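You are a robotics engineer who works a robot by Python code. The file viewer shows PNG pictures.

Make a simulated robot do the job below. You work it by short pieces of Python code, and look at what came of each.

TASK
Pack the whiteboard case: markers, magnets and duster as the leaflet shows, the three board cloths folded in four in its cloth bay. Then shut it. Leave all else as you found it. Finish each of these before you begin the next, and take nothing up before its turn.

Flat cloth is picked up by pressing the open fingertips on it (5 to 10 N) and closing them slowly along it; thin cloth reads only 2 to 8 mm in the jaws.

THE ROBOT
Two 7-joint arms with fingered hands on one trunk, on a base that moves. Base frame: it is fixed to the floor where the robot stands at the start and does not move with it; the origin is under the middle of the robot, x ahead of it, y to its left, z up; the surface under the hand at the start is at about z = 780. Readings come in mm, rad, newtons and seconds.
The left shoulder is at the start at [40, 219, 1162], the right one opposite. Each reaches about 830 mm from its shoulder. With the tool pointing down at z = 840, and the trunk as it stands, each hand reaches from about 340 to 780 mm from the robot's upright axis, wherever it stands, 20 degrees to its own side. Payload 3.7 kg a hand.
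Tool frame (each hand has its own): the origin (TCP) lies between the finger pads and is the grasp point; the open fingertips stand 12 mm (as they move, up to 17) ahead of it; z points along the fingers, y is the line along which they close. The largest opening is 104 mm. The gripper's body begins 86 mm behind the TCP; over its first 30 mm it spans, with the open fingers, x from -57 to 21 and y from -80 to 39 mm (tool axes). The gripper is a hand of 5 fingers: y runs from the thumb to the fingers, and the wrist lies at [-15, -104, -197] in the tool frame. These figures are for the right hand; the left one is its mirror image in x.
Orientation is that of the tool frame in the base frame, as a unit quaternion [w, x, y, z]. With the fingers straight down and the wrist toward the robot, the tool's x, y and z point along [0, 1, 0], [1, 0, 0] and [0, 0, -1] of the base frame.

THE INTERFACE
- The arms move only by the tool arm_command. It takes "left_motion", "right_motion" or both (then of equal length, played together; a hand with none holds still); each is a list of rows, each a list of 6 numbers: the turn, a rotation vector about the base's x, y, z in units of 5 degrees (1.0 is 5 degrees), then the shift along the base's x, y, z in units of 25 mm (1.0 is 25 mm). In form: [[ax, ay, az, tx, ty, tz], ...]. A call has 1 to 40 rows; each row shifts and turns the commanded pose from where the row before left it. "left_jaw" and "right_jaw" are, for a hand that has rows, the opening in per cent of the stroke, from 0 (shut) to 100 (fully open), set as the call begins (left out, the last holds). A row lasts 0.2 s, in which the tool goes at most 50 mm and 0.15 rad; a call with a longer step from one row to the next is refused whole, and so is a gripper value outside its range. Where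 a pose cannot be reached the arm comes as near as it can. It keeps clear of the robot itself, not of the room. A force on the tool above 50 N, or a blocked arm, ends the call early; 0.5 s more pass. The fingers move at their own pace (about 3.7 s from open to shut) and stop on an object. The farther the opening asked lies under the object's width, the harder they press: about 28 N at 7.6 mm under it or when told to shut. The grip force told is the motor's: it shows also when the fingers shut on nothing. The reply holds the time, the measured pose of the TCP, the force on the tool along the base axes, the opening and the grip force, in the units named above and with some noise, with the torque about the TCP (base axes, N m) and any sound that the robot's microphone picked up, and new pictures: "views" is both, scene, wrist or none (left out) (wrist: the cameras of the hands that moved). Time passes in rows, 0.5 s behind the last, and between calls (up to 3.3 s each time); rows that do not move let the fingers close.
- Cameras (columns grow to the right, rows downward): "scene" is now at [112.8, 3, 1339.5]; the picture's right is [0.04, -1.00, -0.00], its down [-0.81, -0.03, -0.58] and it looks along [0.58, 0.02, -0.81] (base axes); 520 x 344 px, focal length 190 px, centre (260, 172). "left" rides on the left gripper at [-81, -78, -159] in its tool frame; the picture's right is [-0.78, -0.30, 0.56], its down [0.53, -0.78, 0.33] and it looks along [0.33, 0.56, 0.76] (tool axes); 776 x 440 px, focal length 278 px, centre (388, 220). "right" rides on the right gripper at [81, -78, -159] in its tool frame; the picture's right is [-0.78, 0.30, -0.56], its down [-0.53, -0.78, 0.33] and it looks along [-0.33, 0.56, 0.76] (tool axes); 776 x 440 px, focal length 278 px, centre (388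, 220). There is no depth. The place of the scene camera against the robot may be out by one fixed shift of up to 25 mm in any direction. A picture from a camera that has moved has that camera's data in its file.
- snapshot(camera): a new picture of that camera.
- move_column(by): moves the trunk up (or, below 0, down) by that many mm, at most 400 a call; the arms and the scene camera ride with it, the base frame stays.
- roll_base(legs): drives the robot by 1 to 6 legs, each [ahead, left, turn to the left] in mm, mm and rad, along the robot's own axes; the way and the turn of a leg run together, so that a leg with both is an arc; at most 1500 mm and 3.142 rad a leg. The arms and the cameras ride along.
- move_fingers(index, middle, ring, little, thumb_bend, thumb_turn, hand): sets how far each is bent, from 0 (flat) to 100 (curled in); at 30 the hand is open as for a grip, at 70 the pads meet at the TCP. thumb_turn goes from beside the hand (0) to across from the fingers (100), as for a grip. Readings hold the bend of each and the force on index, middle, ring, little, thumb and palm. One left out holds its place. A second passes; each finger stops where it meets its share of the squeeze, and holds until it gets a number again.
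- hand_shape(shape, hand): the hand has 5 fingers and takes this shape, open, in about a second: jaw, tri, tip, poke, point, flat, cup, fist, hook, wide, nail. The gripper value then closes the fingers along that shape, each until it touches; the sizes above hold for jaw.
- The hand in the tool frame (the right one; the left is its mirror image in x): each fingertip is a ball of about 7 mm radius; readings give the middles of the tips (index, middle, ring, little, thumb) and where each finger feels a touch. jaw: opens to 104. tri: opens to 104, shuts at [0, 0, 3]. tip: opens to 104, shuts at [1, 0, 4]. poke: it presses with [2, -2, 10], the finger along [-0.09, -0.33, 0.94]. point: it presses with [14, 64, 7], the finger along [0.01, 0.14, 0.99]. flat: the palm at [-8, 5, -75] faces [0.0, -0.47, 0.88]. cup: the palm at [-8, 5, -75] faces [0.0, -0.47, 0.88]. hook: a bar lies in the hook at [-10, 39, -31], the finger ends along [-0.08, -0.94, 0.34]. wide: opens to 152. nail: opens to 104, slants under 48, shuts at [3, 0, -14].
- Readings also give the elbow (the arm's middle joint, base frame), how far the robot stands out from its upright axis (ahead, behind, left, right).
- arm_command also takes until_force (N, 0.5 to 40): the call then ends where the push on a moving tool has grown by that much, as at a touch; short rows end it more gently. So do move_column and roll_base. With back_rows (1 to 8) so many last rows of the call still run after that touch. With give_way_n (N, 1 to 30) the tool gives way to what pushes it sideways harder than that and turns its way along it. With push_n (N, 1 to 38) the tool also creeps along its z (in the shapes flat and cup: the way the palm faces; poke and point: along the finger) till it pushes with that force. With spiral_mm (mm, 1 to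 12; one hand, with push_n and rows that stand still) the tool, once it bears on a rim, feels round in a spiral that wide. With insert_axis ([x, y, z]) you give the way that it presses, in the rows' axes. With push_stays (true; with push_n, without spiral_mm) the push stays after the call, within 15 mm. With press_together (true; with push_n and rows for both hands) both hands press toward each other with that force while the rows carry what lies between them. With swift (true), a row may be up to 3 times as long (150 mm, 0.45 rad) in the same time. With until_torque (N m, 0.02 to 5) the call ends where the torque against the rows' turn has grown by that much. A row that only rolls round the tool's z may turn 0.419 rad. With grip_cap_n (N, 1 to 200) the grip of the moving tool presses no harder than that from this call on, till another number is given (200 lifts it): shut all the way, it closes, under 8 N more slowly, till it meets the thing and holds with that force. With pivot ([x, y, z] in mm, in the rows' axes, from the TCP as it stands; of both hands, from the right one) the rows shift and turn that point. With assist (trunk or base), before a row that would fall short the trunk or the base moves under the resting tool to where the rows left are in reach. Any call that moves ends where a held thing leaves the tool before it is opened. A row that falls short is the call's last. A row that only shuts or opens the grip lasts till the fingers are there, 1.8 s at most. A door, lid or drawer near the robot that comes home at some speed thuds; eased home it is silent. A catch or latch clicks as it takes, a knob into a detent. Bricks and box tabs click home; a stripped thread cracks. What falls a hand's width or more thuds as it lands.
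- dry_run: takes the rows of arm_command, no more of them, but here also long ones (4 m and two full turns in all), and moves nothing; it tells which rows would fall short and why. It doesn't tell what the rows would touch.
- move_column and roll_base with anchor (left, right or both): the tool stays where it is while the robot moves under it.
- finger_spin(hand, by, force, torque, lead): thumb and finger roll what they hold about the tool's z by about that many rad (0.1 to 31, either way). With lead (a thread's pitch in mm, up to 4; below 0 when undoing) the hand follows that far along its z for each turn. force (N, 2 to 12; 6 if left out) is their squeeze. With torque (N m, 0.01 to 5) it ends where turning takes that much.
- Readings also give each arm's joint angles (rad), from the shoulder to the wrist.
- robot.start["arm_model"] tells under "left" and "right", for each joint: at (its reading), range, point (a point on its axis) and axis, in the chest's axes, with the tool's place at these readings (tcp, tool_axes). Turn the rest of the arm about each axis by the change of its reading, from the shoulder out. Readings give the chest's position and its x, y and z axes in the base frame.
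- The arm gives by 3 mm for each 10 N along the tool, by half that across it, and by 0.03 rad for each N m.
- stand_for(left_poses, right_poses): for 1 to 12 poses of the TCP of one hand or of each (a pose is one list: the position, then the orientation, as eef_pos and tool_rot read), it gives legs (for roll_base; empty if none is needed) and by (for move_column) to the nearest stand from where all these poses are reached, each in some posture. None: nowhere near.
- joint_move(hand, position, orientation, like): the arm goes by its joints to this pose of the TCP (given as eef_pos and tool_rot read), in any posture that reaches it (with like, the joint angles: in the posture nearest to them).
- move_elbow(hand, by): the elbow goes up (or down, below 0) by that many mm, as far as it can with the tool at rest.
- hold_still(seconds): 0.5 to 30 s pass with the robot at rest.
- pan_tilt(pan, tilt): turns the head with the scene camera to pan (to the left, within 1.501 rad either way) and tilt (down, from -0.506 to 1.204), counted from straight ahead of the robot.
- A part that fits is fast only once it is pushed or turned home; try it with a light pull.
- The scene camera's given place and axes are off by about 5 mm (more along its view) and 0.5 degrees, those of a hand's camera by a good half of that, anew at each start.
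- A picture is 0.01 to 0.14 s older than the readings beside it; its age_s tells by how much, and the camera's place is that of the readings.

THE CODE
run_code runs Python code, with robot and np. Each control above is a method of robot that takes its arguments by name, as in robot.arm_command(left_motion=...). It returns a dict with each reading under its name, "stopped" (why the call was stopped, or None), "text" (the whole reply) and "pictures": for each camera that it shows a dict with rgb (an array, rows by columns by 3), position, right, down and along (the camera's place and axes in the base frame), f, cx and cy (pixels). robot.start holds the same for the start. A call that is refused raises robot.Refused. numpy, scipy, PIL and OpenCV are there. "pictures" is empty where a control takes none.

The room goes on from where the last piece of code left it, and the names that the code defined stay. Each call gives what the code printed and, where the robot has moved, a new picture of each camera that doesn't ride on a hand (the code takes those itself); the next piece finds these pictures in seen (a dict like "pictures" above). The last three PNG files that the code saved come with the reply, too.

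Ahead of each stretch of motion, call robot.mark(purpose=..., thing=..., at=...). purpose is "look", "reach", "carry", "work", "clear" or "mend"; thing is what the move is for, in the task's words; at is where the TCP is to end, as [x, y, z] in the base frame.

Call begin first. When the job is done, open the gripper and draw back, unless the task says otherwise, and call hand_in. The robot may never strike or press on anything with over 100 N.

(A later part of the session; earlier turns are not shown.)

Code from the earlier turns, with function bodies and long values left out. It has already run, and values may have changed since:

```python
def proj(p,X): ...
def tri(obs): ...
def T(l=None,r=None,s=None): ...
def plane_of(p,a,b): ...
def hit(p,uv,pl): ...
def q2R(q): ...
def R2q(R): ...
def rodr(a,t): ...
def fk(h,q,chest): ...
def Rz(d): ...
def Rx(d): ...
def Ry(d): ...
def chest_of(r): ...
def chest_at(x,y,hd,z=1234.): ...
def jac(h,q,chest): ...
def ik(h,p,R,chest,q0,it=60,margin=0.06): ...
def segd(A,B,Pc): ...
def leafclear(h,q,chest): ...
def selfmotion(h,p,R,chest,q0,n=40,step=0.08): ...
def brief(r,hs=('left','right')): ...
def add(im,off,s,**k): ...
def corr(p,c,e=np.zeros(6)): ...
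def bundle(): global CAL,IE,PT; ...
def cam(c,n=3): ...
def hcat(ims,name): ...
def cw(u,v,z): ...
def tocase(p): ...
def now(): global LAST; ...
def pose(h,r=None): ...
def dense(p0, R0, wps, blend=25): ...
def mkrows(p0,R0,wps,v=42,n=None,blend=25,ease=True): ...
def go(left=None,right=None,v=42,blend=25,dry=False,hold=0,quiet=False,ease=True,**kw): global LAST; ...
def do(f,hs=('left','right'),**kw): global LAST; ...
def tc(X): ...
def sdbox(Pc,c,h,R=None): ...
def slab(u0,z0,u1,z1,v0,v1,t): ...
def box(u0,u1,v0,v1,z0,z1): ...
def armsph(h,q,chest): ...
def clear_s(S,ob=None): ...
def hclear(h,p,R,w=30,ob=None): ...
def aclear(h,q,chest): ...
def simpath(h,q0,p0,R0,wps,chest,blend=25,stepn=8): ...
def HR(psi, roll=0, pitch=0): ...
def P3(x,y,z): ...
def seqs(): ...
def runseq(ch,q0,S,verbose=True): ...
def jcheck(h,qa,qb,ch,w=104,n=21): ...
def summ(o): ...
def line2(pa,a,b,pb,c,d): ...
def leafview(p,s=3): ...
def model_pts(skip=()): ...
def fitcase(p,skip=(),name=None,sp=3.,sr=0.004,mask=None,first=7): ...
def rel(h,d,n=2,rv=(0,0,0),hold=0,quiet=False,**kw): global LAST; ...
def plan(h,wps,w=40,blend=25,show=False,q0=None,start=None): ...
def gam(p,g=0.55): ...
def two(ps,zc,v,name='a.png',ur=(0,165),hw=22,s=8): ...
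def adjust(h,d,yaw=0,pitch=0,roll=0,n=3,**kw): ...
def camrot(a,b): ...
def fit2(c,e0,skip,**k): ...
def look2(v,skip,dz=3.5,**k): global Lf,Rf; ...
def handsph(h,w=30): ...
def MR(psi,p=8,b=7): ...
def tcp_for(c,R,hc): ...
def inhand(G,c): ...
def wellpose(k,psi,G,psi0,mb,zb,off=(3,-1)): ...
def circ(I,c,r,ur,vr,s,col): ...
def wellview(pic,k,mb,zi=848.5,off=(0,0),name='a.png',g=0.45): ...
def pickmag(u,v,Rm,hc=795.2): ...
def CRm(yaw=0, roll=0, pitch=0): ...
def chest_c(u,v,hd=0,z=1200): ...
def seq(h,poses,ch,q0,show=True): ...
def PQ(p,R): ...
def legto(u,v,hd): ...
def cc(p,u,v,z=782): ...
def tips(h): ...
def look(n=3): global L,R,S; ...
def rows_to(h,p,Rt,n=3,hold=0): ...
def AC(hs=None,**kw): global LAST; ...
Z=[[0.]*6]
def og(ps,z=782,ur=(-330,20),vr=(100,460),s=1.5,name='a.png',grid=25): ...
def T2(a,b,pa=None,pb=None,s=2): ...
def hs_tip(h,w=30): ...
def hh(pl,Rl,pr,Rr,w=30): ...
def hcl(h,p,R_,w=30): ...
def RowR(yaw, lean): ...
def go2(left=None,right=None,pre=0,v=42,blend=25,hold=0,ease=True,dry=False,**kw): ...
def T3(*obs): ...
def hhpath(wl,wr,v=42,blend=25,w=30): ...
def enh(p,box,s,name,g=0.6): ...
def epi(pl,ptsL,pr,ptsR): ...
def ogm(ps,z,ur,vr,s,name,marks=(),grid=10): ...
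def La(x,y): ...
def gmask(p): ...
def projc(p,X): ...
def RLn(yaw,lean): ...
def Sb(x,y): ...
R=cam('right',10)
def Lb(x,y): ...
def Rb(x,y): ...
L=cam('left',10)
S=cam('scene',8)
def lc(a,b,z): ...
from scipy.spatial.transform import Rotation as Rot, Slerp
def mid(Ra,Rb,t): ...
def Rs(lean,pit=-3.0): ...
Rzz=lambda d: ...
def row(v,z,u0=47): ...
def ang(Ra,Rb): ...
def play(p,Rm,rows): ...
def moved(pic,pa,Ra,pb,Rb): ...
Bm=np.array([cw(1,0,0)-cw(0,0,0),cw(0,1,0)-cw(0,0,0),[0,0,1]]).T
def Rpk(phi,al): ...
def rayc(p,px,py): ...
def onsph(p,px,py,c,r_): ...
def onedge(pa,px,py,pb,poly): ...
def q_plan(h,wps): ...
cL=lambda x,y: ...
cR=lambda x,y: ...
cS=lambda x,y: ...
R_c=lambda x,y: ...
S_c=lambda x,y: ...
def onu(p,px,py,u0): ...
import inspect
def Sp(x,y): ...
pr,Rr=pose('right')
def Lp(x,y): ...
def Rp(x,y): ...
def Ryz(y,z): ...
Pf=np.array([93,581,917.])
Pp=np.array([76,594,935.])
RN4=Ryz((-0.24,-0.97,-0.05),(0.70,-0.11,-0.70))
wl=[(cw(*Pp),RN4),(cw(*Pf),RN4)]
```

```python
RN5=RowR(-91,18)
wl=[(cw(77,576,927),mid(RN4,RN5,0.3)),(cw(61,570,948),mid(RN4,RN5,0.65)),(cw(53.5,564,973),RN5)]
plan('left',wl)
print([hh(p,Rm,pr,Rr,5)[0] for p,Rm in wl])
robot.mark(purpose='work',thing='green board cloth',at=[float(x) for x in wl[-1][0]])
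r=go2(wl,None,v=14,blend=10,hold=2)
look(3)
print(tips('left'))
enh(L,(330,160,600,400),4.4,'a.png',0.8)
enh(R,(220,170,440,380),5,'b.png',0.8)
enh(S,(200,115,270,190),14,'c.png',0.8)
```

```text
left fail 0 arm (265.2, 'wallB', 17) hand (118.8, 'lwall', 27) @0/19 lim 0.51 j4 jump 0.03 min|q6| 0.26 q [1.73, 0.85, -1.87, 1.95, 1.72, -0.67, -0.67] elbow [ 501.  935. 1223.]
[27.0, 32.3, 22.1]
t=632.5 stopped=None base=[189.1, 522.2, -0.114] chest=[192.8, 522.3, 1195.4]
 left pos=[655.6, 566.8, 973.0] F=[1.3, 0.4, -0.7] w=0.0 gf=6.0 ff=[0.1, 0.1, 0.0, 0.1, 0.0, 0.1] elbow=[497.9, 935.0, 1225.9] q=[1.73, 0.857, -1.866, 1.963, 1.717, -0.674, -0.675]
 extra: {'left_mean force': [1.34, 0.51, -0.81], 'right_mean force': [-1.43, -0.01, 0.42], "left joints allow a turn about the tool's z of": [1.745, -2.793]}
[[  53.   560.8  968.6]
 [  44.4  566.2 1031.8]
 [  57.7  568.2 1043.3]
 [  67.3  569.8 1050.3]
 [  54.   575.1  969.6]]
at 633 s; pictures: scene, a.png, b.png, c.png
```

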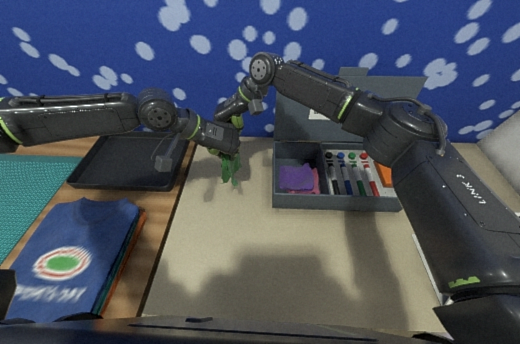

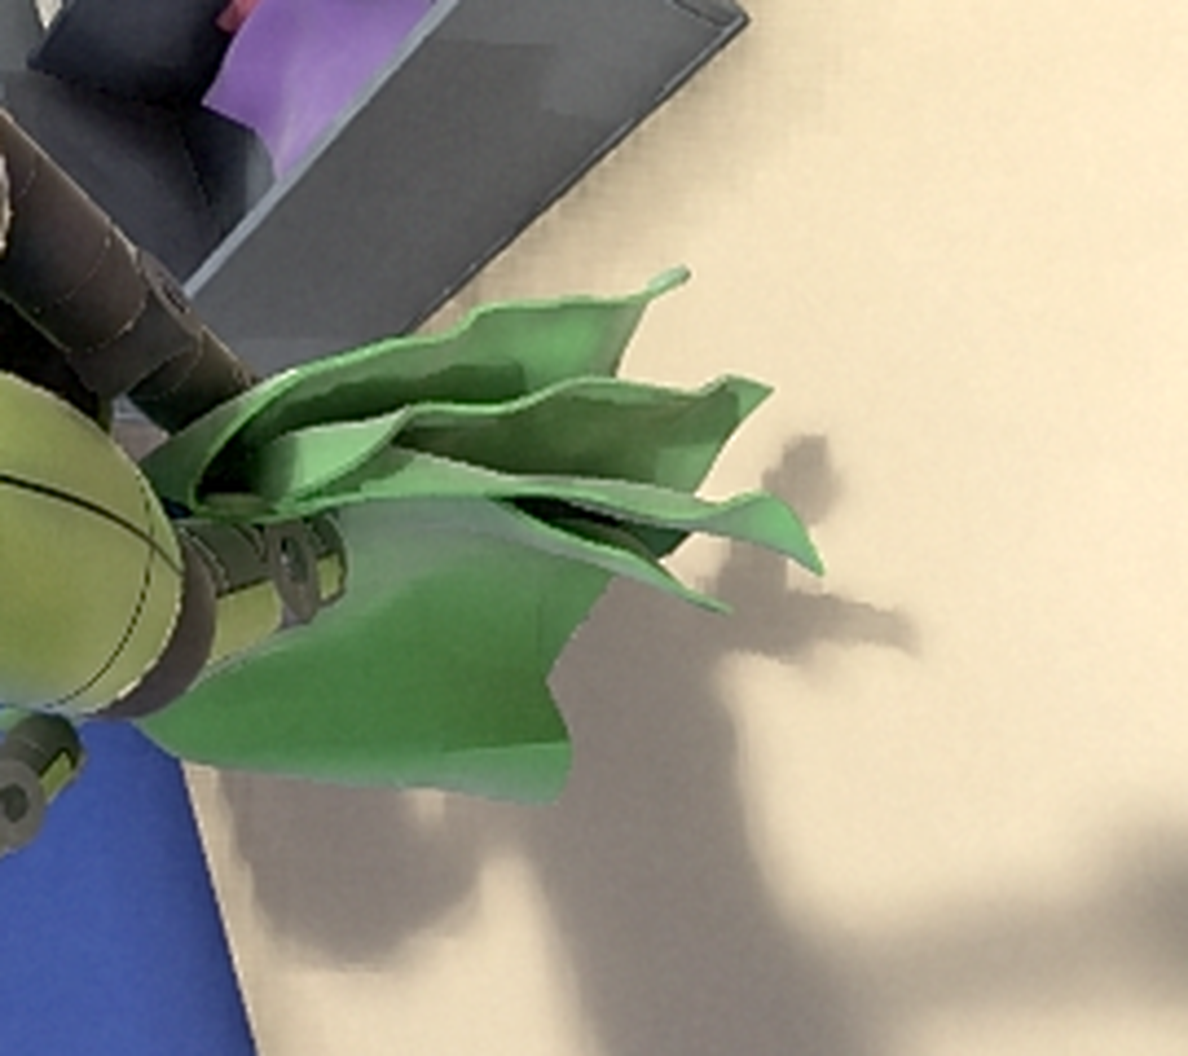

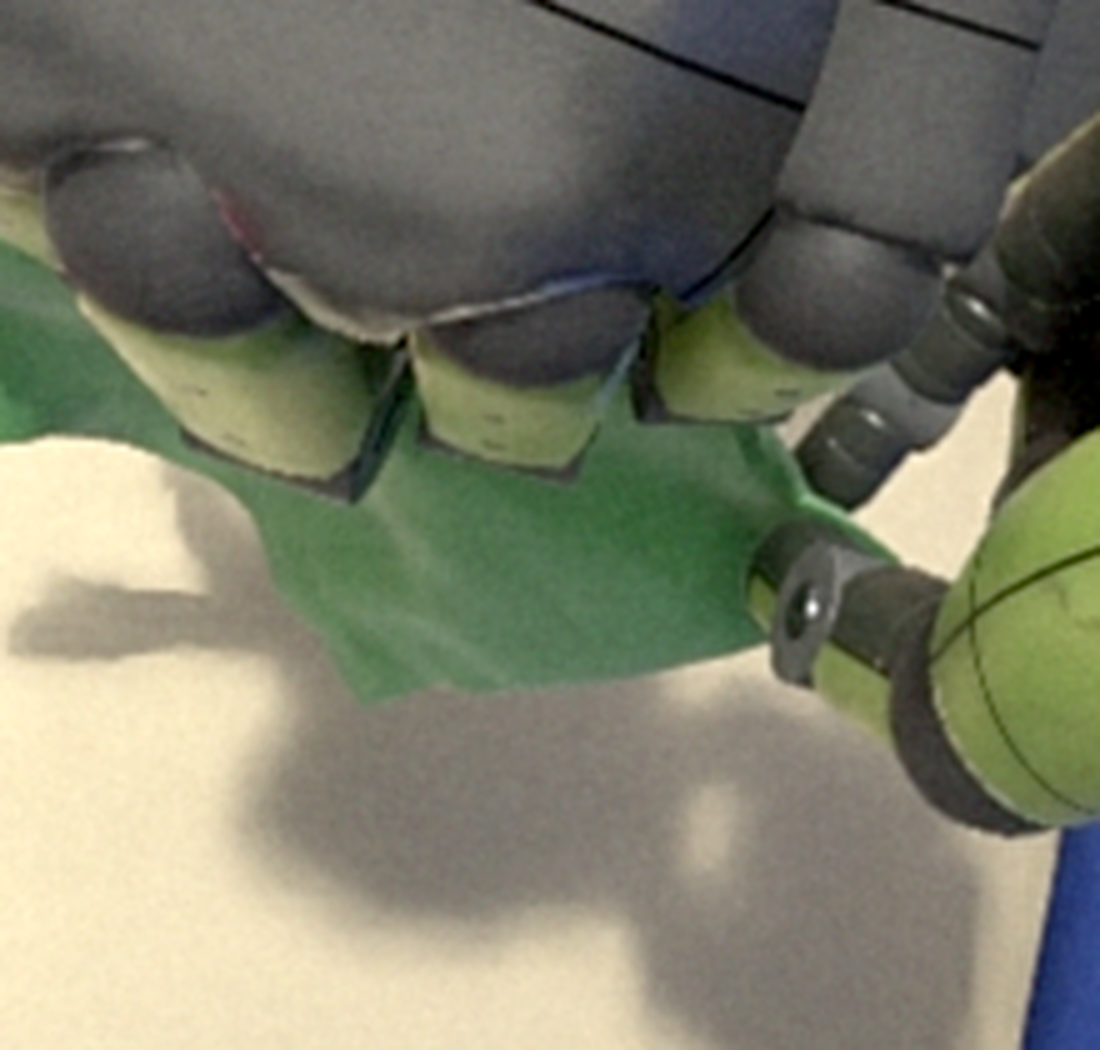

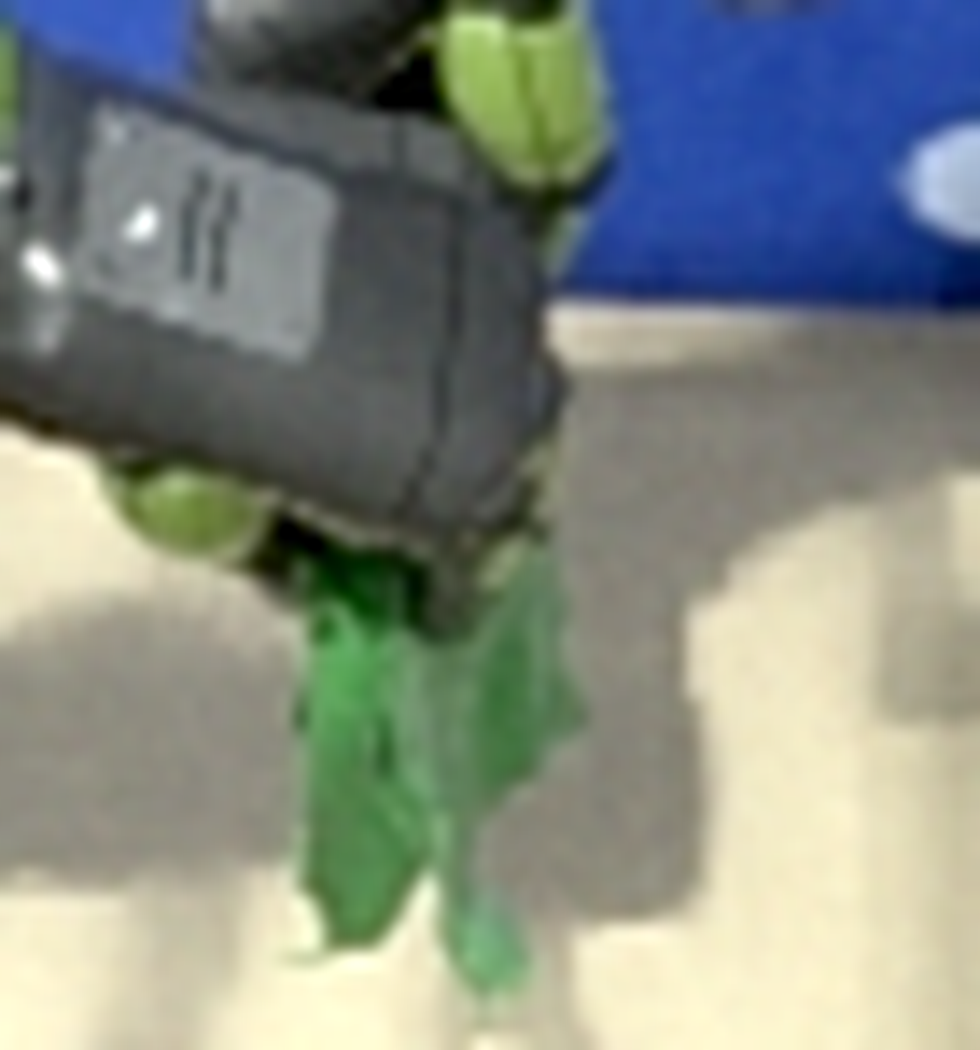

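```python
def Lp(x,y): return (L,330+x/4.4,160+y/4.4)
def Rp(x,y): return (R,220+x/5,170+y/5)
print('OR',T3(Lp(690,272),Sp(490,1010)))
print('OL',T3(Lp(728,610),Sp(295,958)))
print('IL',T3(Lp(822,575),Sp(360,945)))
print('IR',T3(Lp(772,388),Sp(430,860)))
print('farR',T3(Rp(365,703),Sp(583,725)))
for k,(x,y) in {'OR':(690,272),'IR':(772,388),'IL':(822,575),'OL':(728,610),'tubeL':(560,800),'crestO':(200,505),'crestI':(290,495)}.items():
    o=Lp(x,y); print(k,[np.round(onu(o[0],o[1],o[2],u)).tolist() for u in (0,15,30,45,120)])
enh(R,(150,170,440,380),4,'b.png',0.8)
og([S],812,(-20,250),(220,450),4,'c.png')
print(tips('right'), tc(pose('left')[0]), tc(pose('right')[0]))
```

```text
OR (array([  0.8, 548.4, 903.4]), [2.4, 2.4])
OL (array([ 30.6, 597. , 884.4]), [7.9, 7.9])
IL (array([ 35.1, 590.4, 861. ]), [4.7, 4.7])
IR (array([ 12.3, 568.6, 914.7]), [14.6, 14.6])
farR (array([109.8, 543.7, 856.8]), [0.1, 0.1])
OR [[0.0, 552.0, 912.0], [15.0, 532.0, 873.0], [30.0, 512.0, 833.0], [45.0, 493.0, 794.0], [120.0, 394.0, 596.0]]
IR [[0.0, 575.0, 910.0], [15.0, 561.0, 870.0], [30.0, 546.0, 830.0], [45.0, 531.0, 790.0], [120.0, 458.0, 591.0]]
IL [[0.0, 608.0, 932.0], [15.0, 600.0, 897.0], [30.0, 593.0, 862.0], [45.0, 585.0, 827.0], [120.0, 546.0, 651.0]]
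OL [[0.0, 612.0, 961.0], [15.0, 606.0, 932.0], [30.0, 599.0, 902.0], [45.0, 592.0, 873.0], [120.0, 558.0, 727.0]]
tubeL [[0.0, 629.0, 1006.0], [15.0, 626.0, 986.0], [30.0, 623.0, 966.0], [45.0, 619.0, 946.0], [120.0, 603.0, 847.0]]
crestO [[0.0, 601.0, 1035.0], [15.0, 592.0, 1022.0], [30.0, 582.0, 1008.0], [45.0, 573.0, 994.0], [120.0, 527.0, 927.0]]
crestI [[0.0, 600.0, 1024.0], [15.0, 590.0, 1008.0], [30.0, 580.0, 993.0], [45.0, 571.0, 977.0], [120.0, 523.0, 898.0]]
[[ 129.4  575.5  979.2]
 [ 138.7  562.4 1039. ]
 [ 155.6  560.4 1046.3]
 [ 167.3  558.8 1051.2]
 [ 128.9  559.6  980.5]] [ 53.  564.4 973. ] [130.4 566.2 982.6]
at 633 s; pictures: b.png, c.png
```

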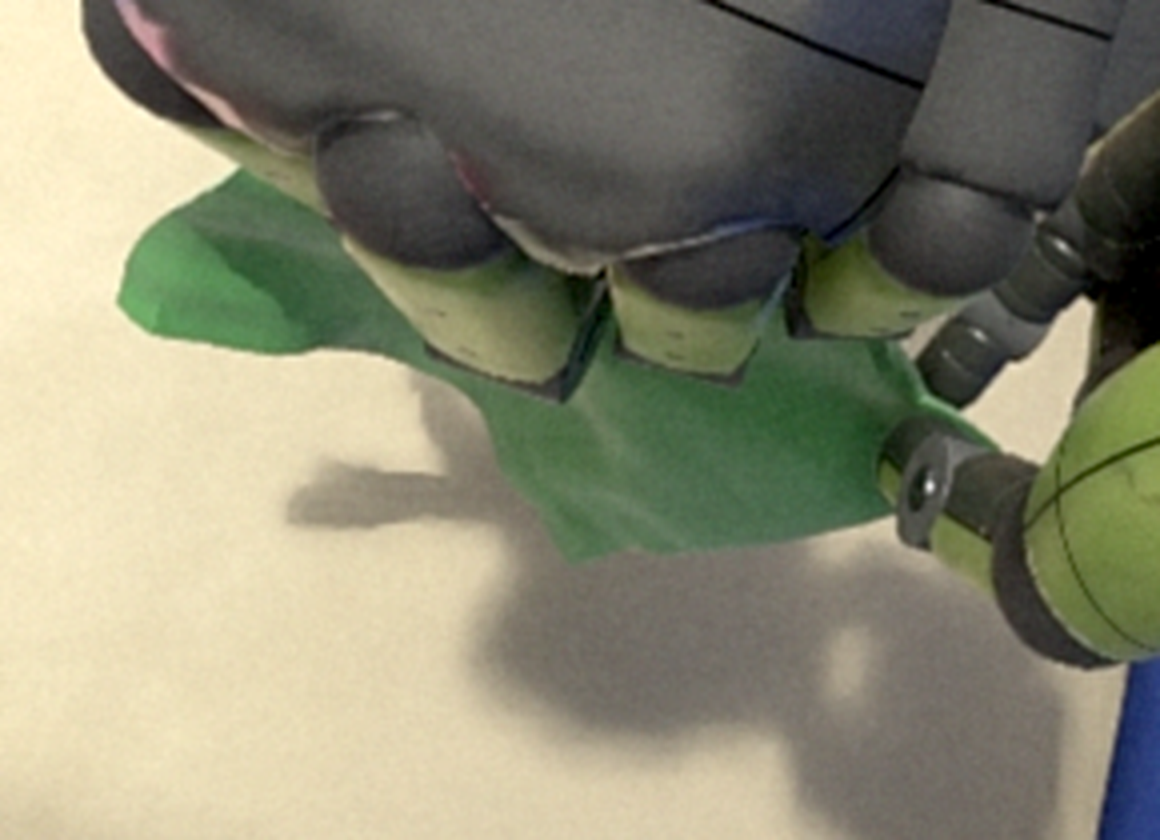

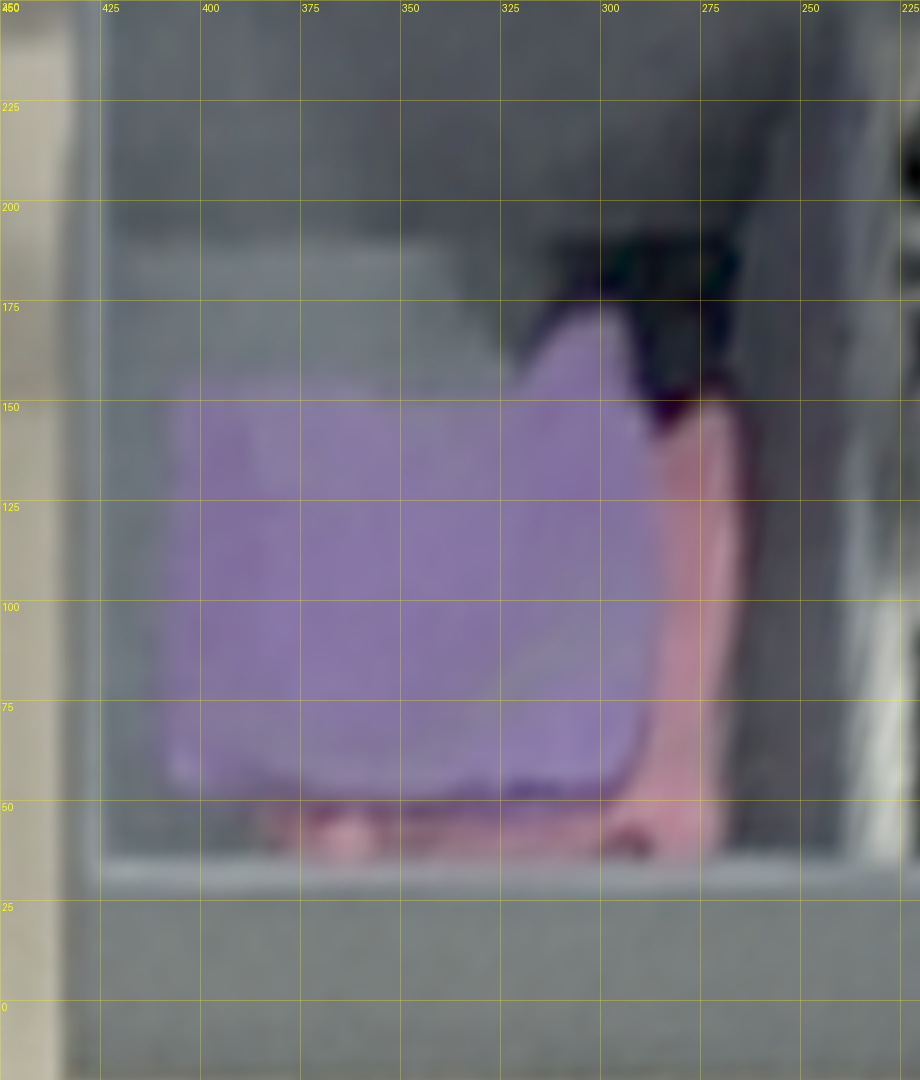

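```python
RF0=RowR(88,0)
def rollr(Rm,deg):  # top leans toward -v
    return Bm@Rot.from_rotvec([np.radians(deg),0,0]).as_matrix()@Bm.T@Rm
print(np.round(Bm.T@rollr(RF0,10),2))
path=[(535,972,0,-19,0),(490,950,3,-19,0),(430,927,9,-16,2),(385,906,14,-12,5),(352,876,18,-6,8),(323,855,19,-2,10),(300,846,19,0,10)]
wl=[];wr=[]
for i,(v_,z_,dv,dz,ro) in enumerate(path):
    uf=146 if i else 140
    wr.append((cw(uf,v_,z_),rollr(RF0,ro)))
    wl.append((cw(uf-74,v_+dv-2,z_+dz),rollr(RN5,ro)))
plan('left',wl); plan('right',wr)
print(hhpath(wl,wr,v=15))
print([hh(a[0],a[1],b[0],b[1],5)[0] for a,b in zip(wl,wr)], hh(wl[-1][0],wl[-1][1],wr[-1][0],wr[-1][1],25))
```

```text
[[-1.   0.  -0. ]
 [ 0.   1.   0.2]
 [ 0.   0.2 -1. ]]
left fail 0 arm (128.5, 'front', 19) hand (3.8, 'lwall', 13) @20/29 lim 0.33 j2 jump 0.04 min|q6| 0.57 q [1.49, -0.07, -1.96, 1.28, 1.39, -0.67, -0.23] elbow [ 562.  661. 1164.]
right fail 0 arm (42.9, 'leaf', 6) hand (-0.2, 'div', 28) @30/32 lim 0.50 j2 jump 0.04 min|q6| 1.11 q [1.1, 0.61, -1.25, 0.98, 2.06, -1.18, -1.44] elbow [ 430.  109. 1080.]
[22.3, 22.1, 22.0, 22.0, 22.0, 22.1, 22.4, 22.4, 22.6, 22.8, 23.0, 23.0, 23.0, 22.9, 22.5, 22.2, 21.9, 21.5, 21.0, 20.5, 20.1, 19.9]
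[18.9, 19.6, 21.0, 22.6, 21.5, 20.4, 19.9] (19.9, 9, 4)
at 633 s; pictures: none, as the robot has not moved
```

```python
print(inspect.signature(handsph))
hs=handsph('left',0); print(type(hs)); print(np.round(np.array(hs),0)[[13,28]] if not isinstance(hs,tuple) else [np.round(a[[13,28]]) for a in hs])
for w in (0,25):
    print(w,[hclear('left',p,Rm,w)[:3] for p,Rm in wl])
    print(w,[hclear('right',p,Rm,w)[:3] for p,Rm in wr])
plan('left',wl,w=0); plan('right',wr,w=0)
```

```text
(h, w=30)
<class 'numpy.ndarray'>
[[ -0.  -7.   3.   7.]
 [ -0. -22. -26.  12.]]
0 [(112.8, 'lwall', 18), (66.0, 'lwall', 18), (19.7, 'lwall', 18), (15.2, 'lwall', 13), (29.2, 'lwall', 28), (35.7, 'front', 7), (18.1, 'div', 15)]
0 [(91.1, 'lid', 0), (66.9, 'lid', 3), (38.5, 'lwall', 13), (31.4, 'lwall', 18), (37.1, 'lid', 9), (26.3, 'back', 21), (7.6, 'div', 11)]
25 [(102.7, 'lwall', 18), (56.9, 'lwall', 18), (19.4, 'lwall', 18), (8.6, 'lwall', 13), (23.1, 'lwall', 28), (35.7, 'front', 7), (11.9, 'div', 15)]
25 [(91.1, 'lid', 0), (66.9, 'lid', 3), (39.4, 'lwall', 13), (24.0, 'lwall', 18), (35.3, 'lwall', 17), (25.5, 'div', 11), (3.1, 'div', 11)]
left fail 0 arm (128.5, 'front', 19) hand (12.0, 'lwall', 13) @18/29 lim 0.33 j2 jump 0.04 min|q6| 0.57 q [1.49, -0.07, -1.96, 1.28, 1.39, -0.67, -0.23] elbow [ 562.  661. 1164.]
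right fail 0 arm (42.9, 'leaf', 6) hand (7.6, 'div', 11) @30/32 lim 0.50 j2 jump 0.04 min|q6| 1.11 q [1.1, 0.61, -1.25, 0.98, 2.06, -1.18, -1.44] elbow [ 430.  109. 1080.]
at 633 s; pictures: none, as the robot has not moved
```

```python
path=[(535,972,0,-19,0),(490,953,3,-19,0),(430,931,8,-16,1),(385,911,13,-12,2),(352,880,17,-6,3),(325,858,18,-2,4),(304,848,18,-1,4)]
wl=[];wr=[]
for i,(v_,z_,dv,dz,ro) in enumerate(path):
    uf=146 if i else 140
    wr.append((cw(uf,v_,z_),rollr(RF0,ro)))
    wl.append((cw(uf-74,v_+dv-2,z_+dz),rollr(RN5,2.5*ro)))
for w in (0,25):
    print(w,[hclear('left',p,Rm,w)[:3] for p,Rm in wl])
    print(w,[hclear('right',p,Rm,w)[:3] for p,Rm in wr])
plan('left',wl,w=0); plan('right',wr,w=0)
print(min(hhpath(wl,wr,v=15)))
print(go2(wl,wr,v=15,dry=True))
```

```text
0 [(112.8, 'lwall', 18), (68.0, 'lwall', 18), (23.6, 'lwall', 18), (19.3, 'lwall', 13), (31.9, 'lwall', 28), (36.9, 'front', 14), (21.3, 'div', 15)]
0 [(91.1, 'lid', 0), (67.4, 'lid', 3), (42.6, 'lwall', 13), (34.7, 'lwall', 18), (37.6, 'lid', 9), (27.1, 'back', 21), (16.9, 'div', 11)]
25 [(102.7, 'lwall', 18), (59.1, 'lwall', 18), (23.4, 'lwall', 18), (13.6, 'lwall', 13), (25.2, 'lwall', 12), (36.7, 'front', 14), (15.1, 'div', 15)]
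25 [(91.1, 'lid', 0), (67.4, 'lid', 3), (43.7, 'lwall', 13), (27.4, 'lwall', 18), (34.2, 'lwall', 27), (27.1, 'back', 21), (12.4, 'div', 28)]
left fail 0 arm (129.4, 'front', 19) hand (16.4, 'lwall', 13) @18/29 lim 0.34 j2 jump 0.04 min|q6| 0.57 q [1.5, -0.06, -1.96, 1.29, 1.39, -0.66, -0.22] elbow [ 563.  663. 1165.]
right fail 0 arm (46.1, 'leaf', 7) hand (16.9, 'div', 11) @30/31 lim 0.50 j2 jump 0.03 min|q6| 1.11 q [1.16, 0.6, -1.32, 1.04, 1.98, -1.15, -1.33] elbow [ 436.  110. 1091.]
21.3
22 every row is in reach
left fingertips at the last pose, as now bent (base frame): [[646.0, 318.0, 842.0], [636.0, 314.0, 905.0], [650.0, 312.0, 917.0], [659.0, 310.0, 924.0], [650.0, 332.0, 845.0]]
right fingertips at the last pose, as now bent (base frame): [[719.0, 306.0, 846.0], [725.0, 289.0, 905.0], [742.0, 284.0, 912.0], [752.0, 281.0, 916.0], [716.0, 290.0, 847.0]]
None
at 633 s; pictures: scene
```

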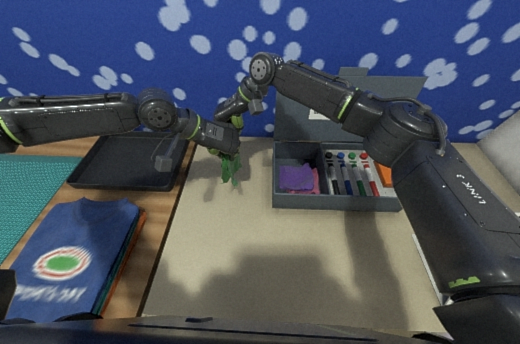

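```python
robot.mark(purpose='carry',thing='green board cloth',at=[float(x) for x in wr[-1][0]])
r=go2(wl,wr,v=15,hold=1)
look(3)
enh(L,(330,130,600,400),4,'a.png',0.7)
enh(R,(200,130,520,400),4,'b.png',0.7)
enh(S,(260,125,350,210),12,'c.png',0.7)
```

```text
t=638.4 stopped=None base=[189.2, 522.2, -0.114] chest=[192.3, 518.9, 1192.0]
 left pos=[647.6, 321.2, 846.5] F=[0.6, 0.4, -0.4] w=0.0 gf=5.7 ff=[0.0, 0.2, 0.0, 0.0, 0.0, 0.0] elbow=[562.9, 667.9, 1159.0] q=[1.487, -0.038, -1.923, 1.314, 1.354, -0.695, -0.218]
 right pos=[718.3, 297.4, 847.4] F=[-0.4, 0.1, 0.1] w=11.9 gf=5.3 ff=[0.1, 0.1, 0.1, 0.1, 0.1, 0.0] elbow=[434.1, 104.9, 1090.0] q=[1.164, 0.613, -1.325, 1.079, 1.962, -1.145, -1.293]
 extra: {"left joints allow a turn about the tool's z of": [0.873, -1.92], "right joints allow a turn about the tool's z of": [0.698, -0.698]}
at 639 s; pictures: scene, a.png, b.png, c.png
```

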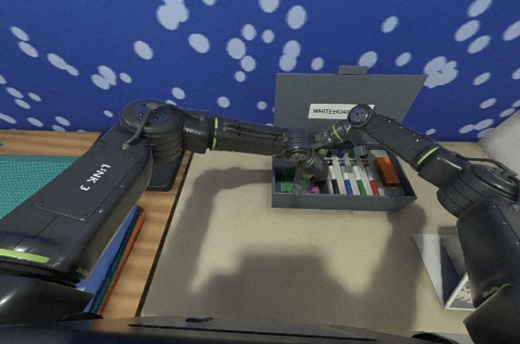

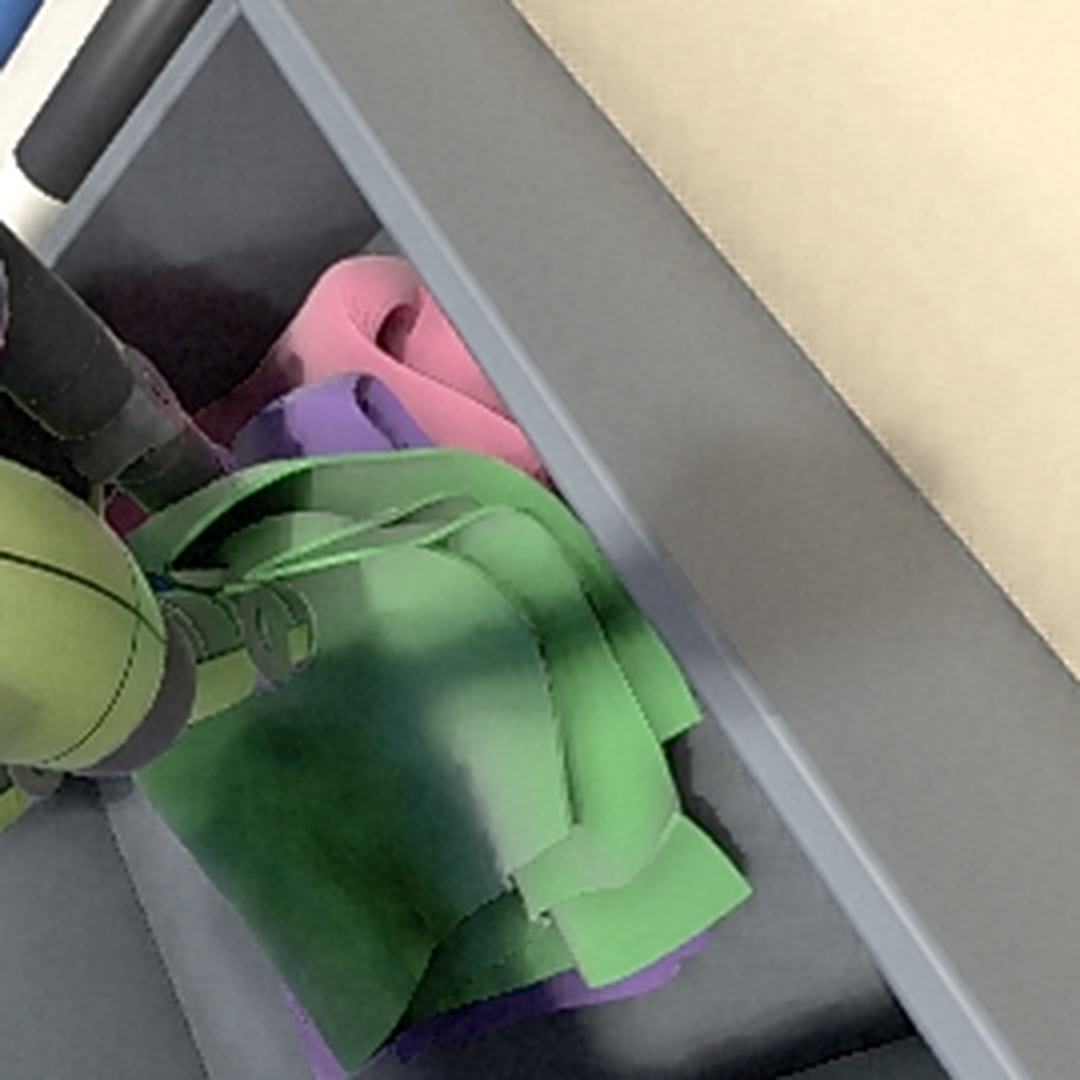

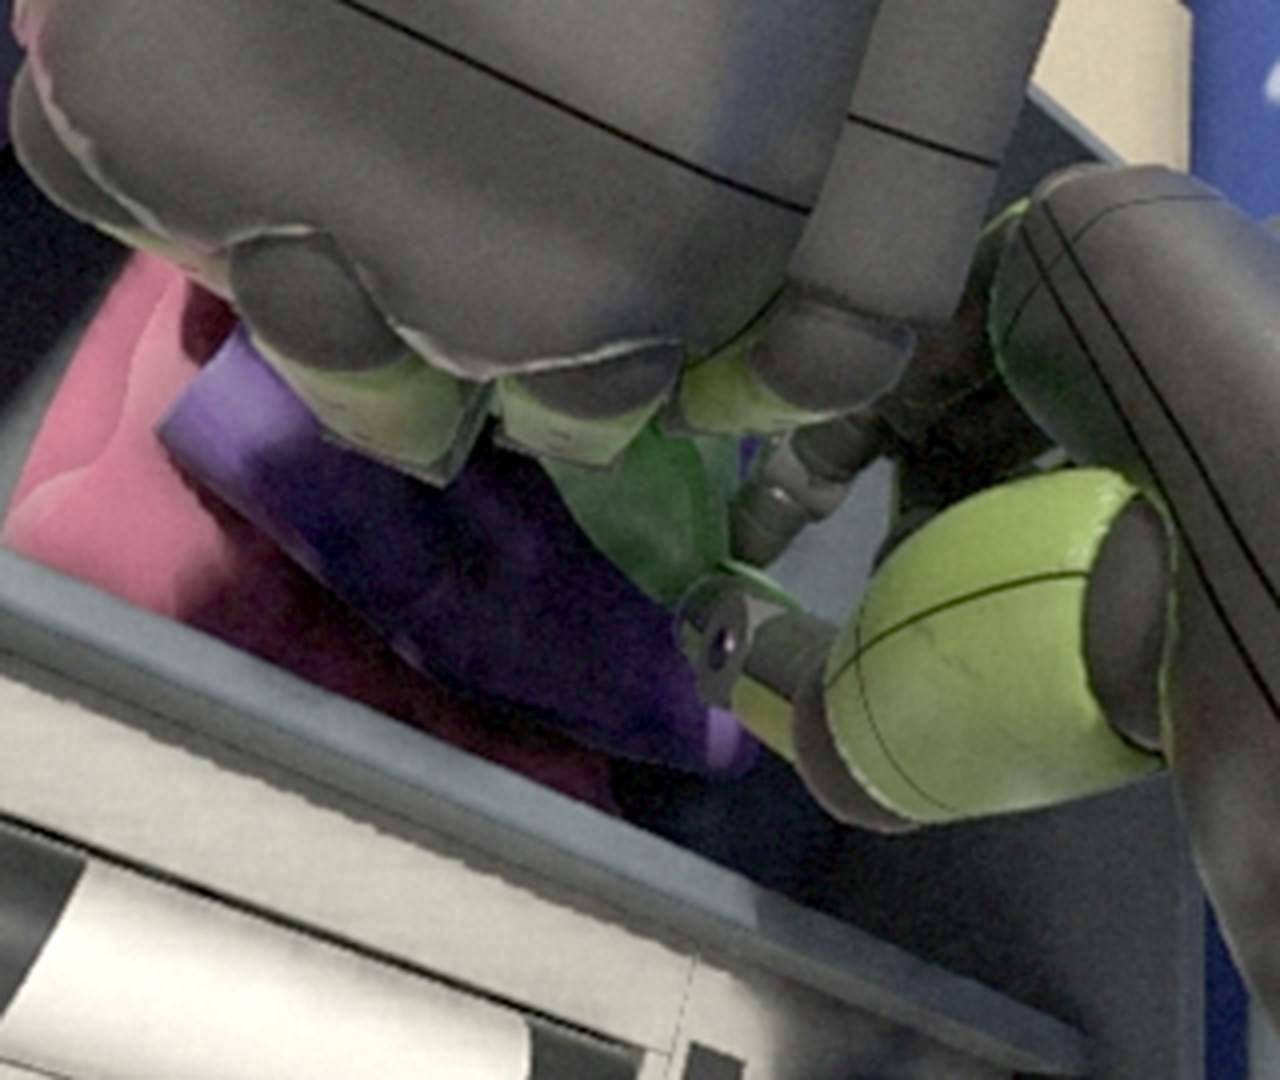

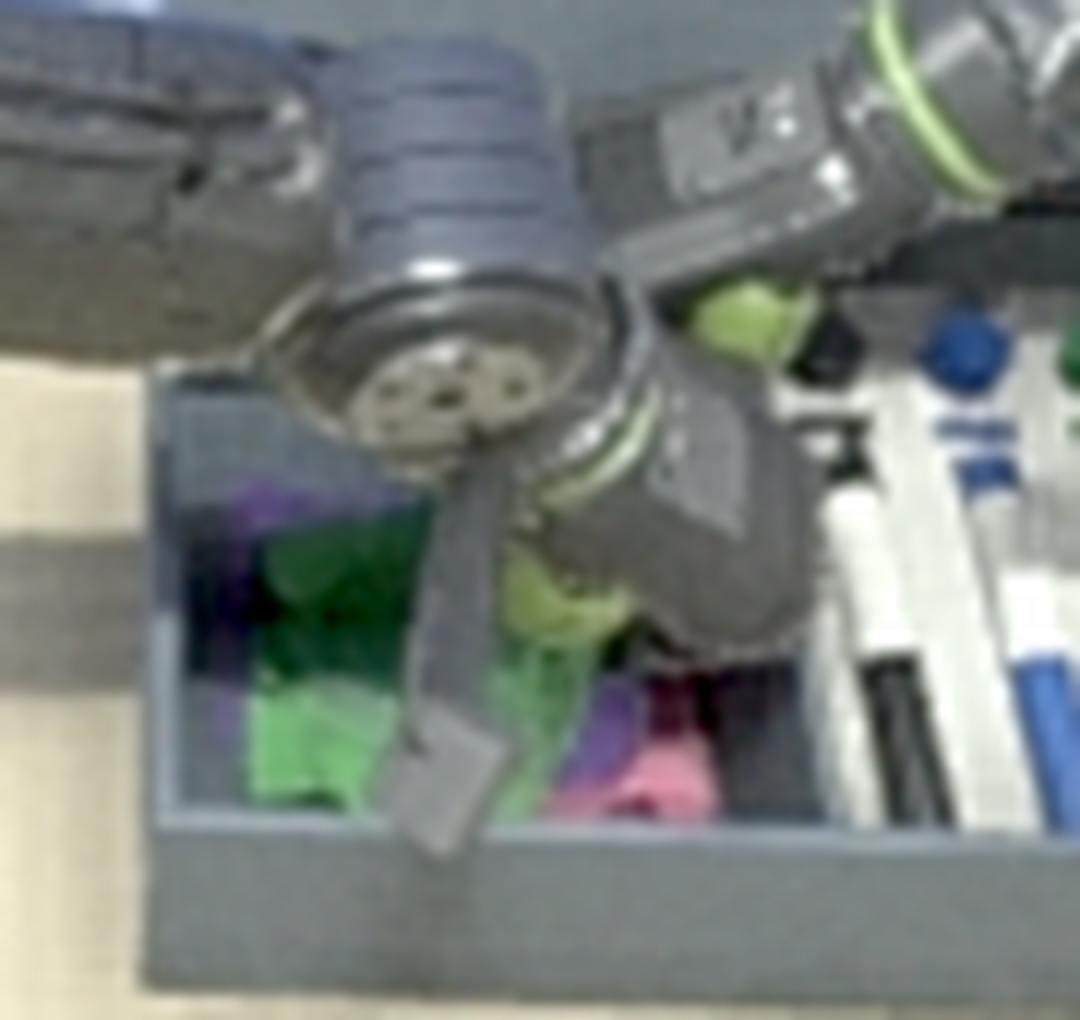

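```python
def Lp(x,y): return (L,330+x/4,130+y/4)
print(tc(np.array(L['position'])), tips('left')[[0,4]], tips('right')[[0,4]])
for k,pl in {'outerR':[(165,575),(220,505),(310,460),(450,450),(550,490),(630,590),(697,720)],'innerR':[(240,585),(350,535),(455,495)],'innerL':[(400,542),(510,510),(580,580),(660,740),(680,820)],'outerL':[(240,590),(400,545),(490,570),(550,680),(570,835)]}.items():
    for u in (35,50):
        print(k,u,[np.round(onu(*Lp(x,y),u))[1:].tolist() for x,y in pl])
for x,y in ((697,720),(750,890),(590,990),(570,835),(345,1075),(700,935),(370,380)):
    print((x,y),np.round(cc(*Lp(x,y),815)))
```

```text
[-52.4 375.9 984.7] [[ 72.6 316.  841.4]
 [ 75.4 330.9 844.3]] [[144.9 313.3 844.6]
 [144.3 297.4 844.9]]
outerR 35 [[337.0, 900.0], [328.0, 887.0], [323.0, 865.0], [323.0, 830.0], [333.0, 808.0], [353.0, 804.0], [375.0, 810.0]]
outerR 50 [[330.0, 886.0], [320.0, 870.0], [314.0, 845.0], [314.0, 804.0], [325.0, 778.0], [349.0, 773.0], [375.0, 780.0]]
innerR 35 [[339.0, 890.0], [335.0, 866.0], [331.0, 837.0]]
innerR 50 [[333.0, 874.0], [328.0, 846.0], [324.0, 811.0]]
innerL 35 [[337.0, 856.0], [335.0, 824.0], [349.0, 817.0], [375.0, 824.0], [385.0, 831.0]]
innerL 50 [[331.0, 834.0], [328.0, 797.0], [345.0, 789.0], [375.0, 796.0], [387.0, 805.0]]
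outerL 35 [[340.0, 890.0], [338.0, 857.0], [344.0, 840.0], [362.0, 841.0], [380.0, 856.0]]
outerL 50 [[334.0, 874.0], [331.0, 835.0], [339.0, 815.0], [359.0, 817.0], [380.0, 834.0]]
(697, 720) [ 33. 375. 815.]
(750, 890) [ 41. 398. 815.]
(590, 990) [ 75. 402. 815.]
(570, 835) [ 63. 381. 815.]
(345, 1075) [137. 399. 815.]
(700, 935) [ 52. 401. 815.]
(370, 380) [ 50. 297. 815.]
at 639 s; pictures: none, as the robot has not moved
```

```python
RLe=rollr(RN5,10); RRe=rollr(RF0,3)
a=[(cw(72,311,833),RLe)]; b=[(cw(146,304,838),RRe)]
for w in (0,24): print(w,hclear('left',*a[0],w),hclear('right',*b[0],w))
a2=[(cw(72,311,850),RLe),(cw(72,303,880),RLe),(cw(70,300,935),RLe)]; b2=[(cw(146,304,855),RRe),(cw(146,299,885),RRe),(cw(148,296,940),RRe)]
print([hclear('left',*x,24) for x in a2],[hclear('right',*x,24) for x in b2])
print([hh(x[0],x[1],y[0],y[1],24)[0] for x,y in zip(a+a2,b+b2)])
```

```text
0 (10.8, 'div', 15) (11.8, 'div', 11)
24 (4.9, 'div', 15) (6.5, 'div', 11)
[(8.8, 'div', 15), (23.9, 'div', 17), (63.5, 'div', 18)] [(16.7, 'div', 28), (27.9, 'div', 13), (47.2, 'lid', 9)]
[18.4, 18.4, 17.9, 21.9]
at 639 s; pictures: none, as the robot has not moved
```

```python
RLe=rollr(RN5,9); RRe=rollr(RF0,3)
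a=[(cw(72,316.5,834),RLe)]; b=[(cw(146,304,843),RRe)]
print(hclear('left',*a[0],24),hclear('right',*b[0],24))
r=go2(a,b,v=10)
a2=[(cw(72,315,852),RLe),(cw(72,304,880),RLe),(cw(70,300,935),RLe)]; b2=[(cw(146,304,860),RRe),(cw(146,299,887),RRe),(cw(148,296,942),RRe)]
robot.mark(purpose='clear',thing='green board cloth',at=[float(x) for x in b2[-1][0]])
r=go2(a2,b2,pre=3,v=14,blend=10,left_jaw=24,right_jaw=24,hold=1)
look(3)
enh(L,(330,130,600,400),4,'a.png',0.7)
enh(R,(200,130,520,400),4,'b.png',0.7)
enh(S,(260,125,350,210),12,'c.png',0.7)
```

```text
(10.8, 'div', 15) (9.7, 'div', 11)
t=639.5 stopped=None base=[189.2, 522.2, -0.114] chest=[192.5, 518.9, 1194.2]
 left pos=[646.0, 318.2, 834.3] F=[0.4, 0.6, -0.3] w=0.0 gf=5.4 ff=[0.0, 0.1, 0.0, 0.0, 0.0, 0.0] elbow=[560.2, 669.8, 1137.9] q=[1.408, -0.033, -1.868, 1.288, 1.285, -0.721, -0.239]
 right pos=[718.8, 296.7, 843.0] F=[-0.5, 0.0, 0.4] w=11.9 gf=4.8 ff=[0.1, 0.0, 0.0, 0.0, 0.0, 0.0] elbow=[435.1, 107.8, 1090.1] q=[1.159, 0.602, -1.33, 1.061, 1.957, -1.141, -1.302]
 extra: {"left joints allow a turn about the tool's z of": [0.873, -1.92], "right joints allow a turn about the tool's z of": [0.698, -0.698]}
t=642.9 stopped=None base=[189.1, 522.2, -0.114] chest=[192.5, 518.8, 1194.8]
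 left pos=[642.1, 302.4, 935.1] F=[0.4, 0.4, -0.5] w=25.2 gf=0.0 ff=[0.0, 0.1, 0.0, 0.0, 0.0, 0.0] elbow=[565.1, 668.9, 1194.1] q=[1.576, -0.031, -1.749, 1.368, 1.41, -0.862, -0.23]
 right pos=[719.3, 289.7, 943.0] F=[-0.4, -0.2, 0.2] w=26.6 gf=0.0 ff=[0.1, 0.0, 0.0, 0.1, 0.1, 0.1] elbow=[434.0, 87.9, 1137.1] q=[1.323, 0.677, -1.318, 1.189, 1.981, -1.258, -1.147]
 extra: {"left joints allow a turn about the tool's z of": [0.873, -1.92], "right joints allow a turn about the tool's z of": [1.571, -1.047]}
at 643 s; pictures: scene, a.png, b.png, c.png
```

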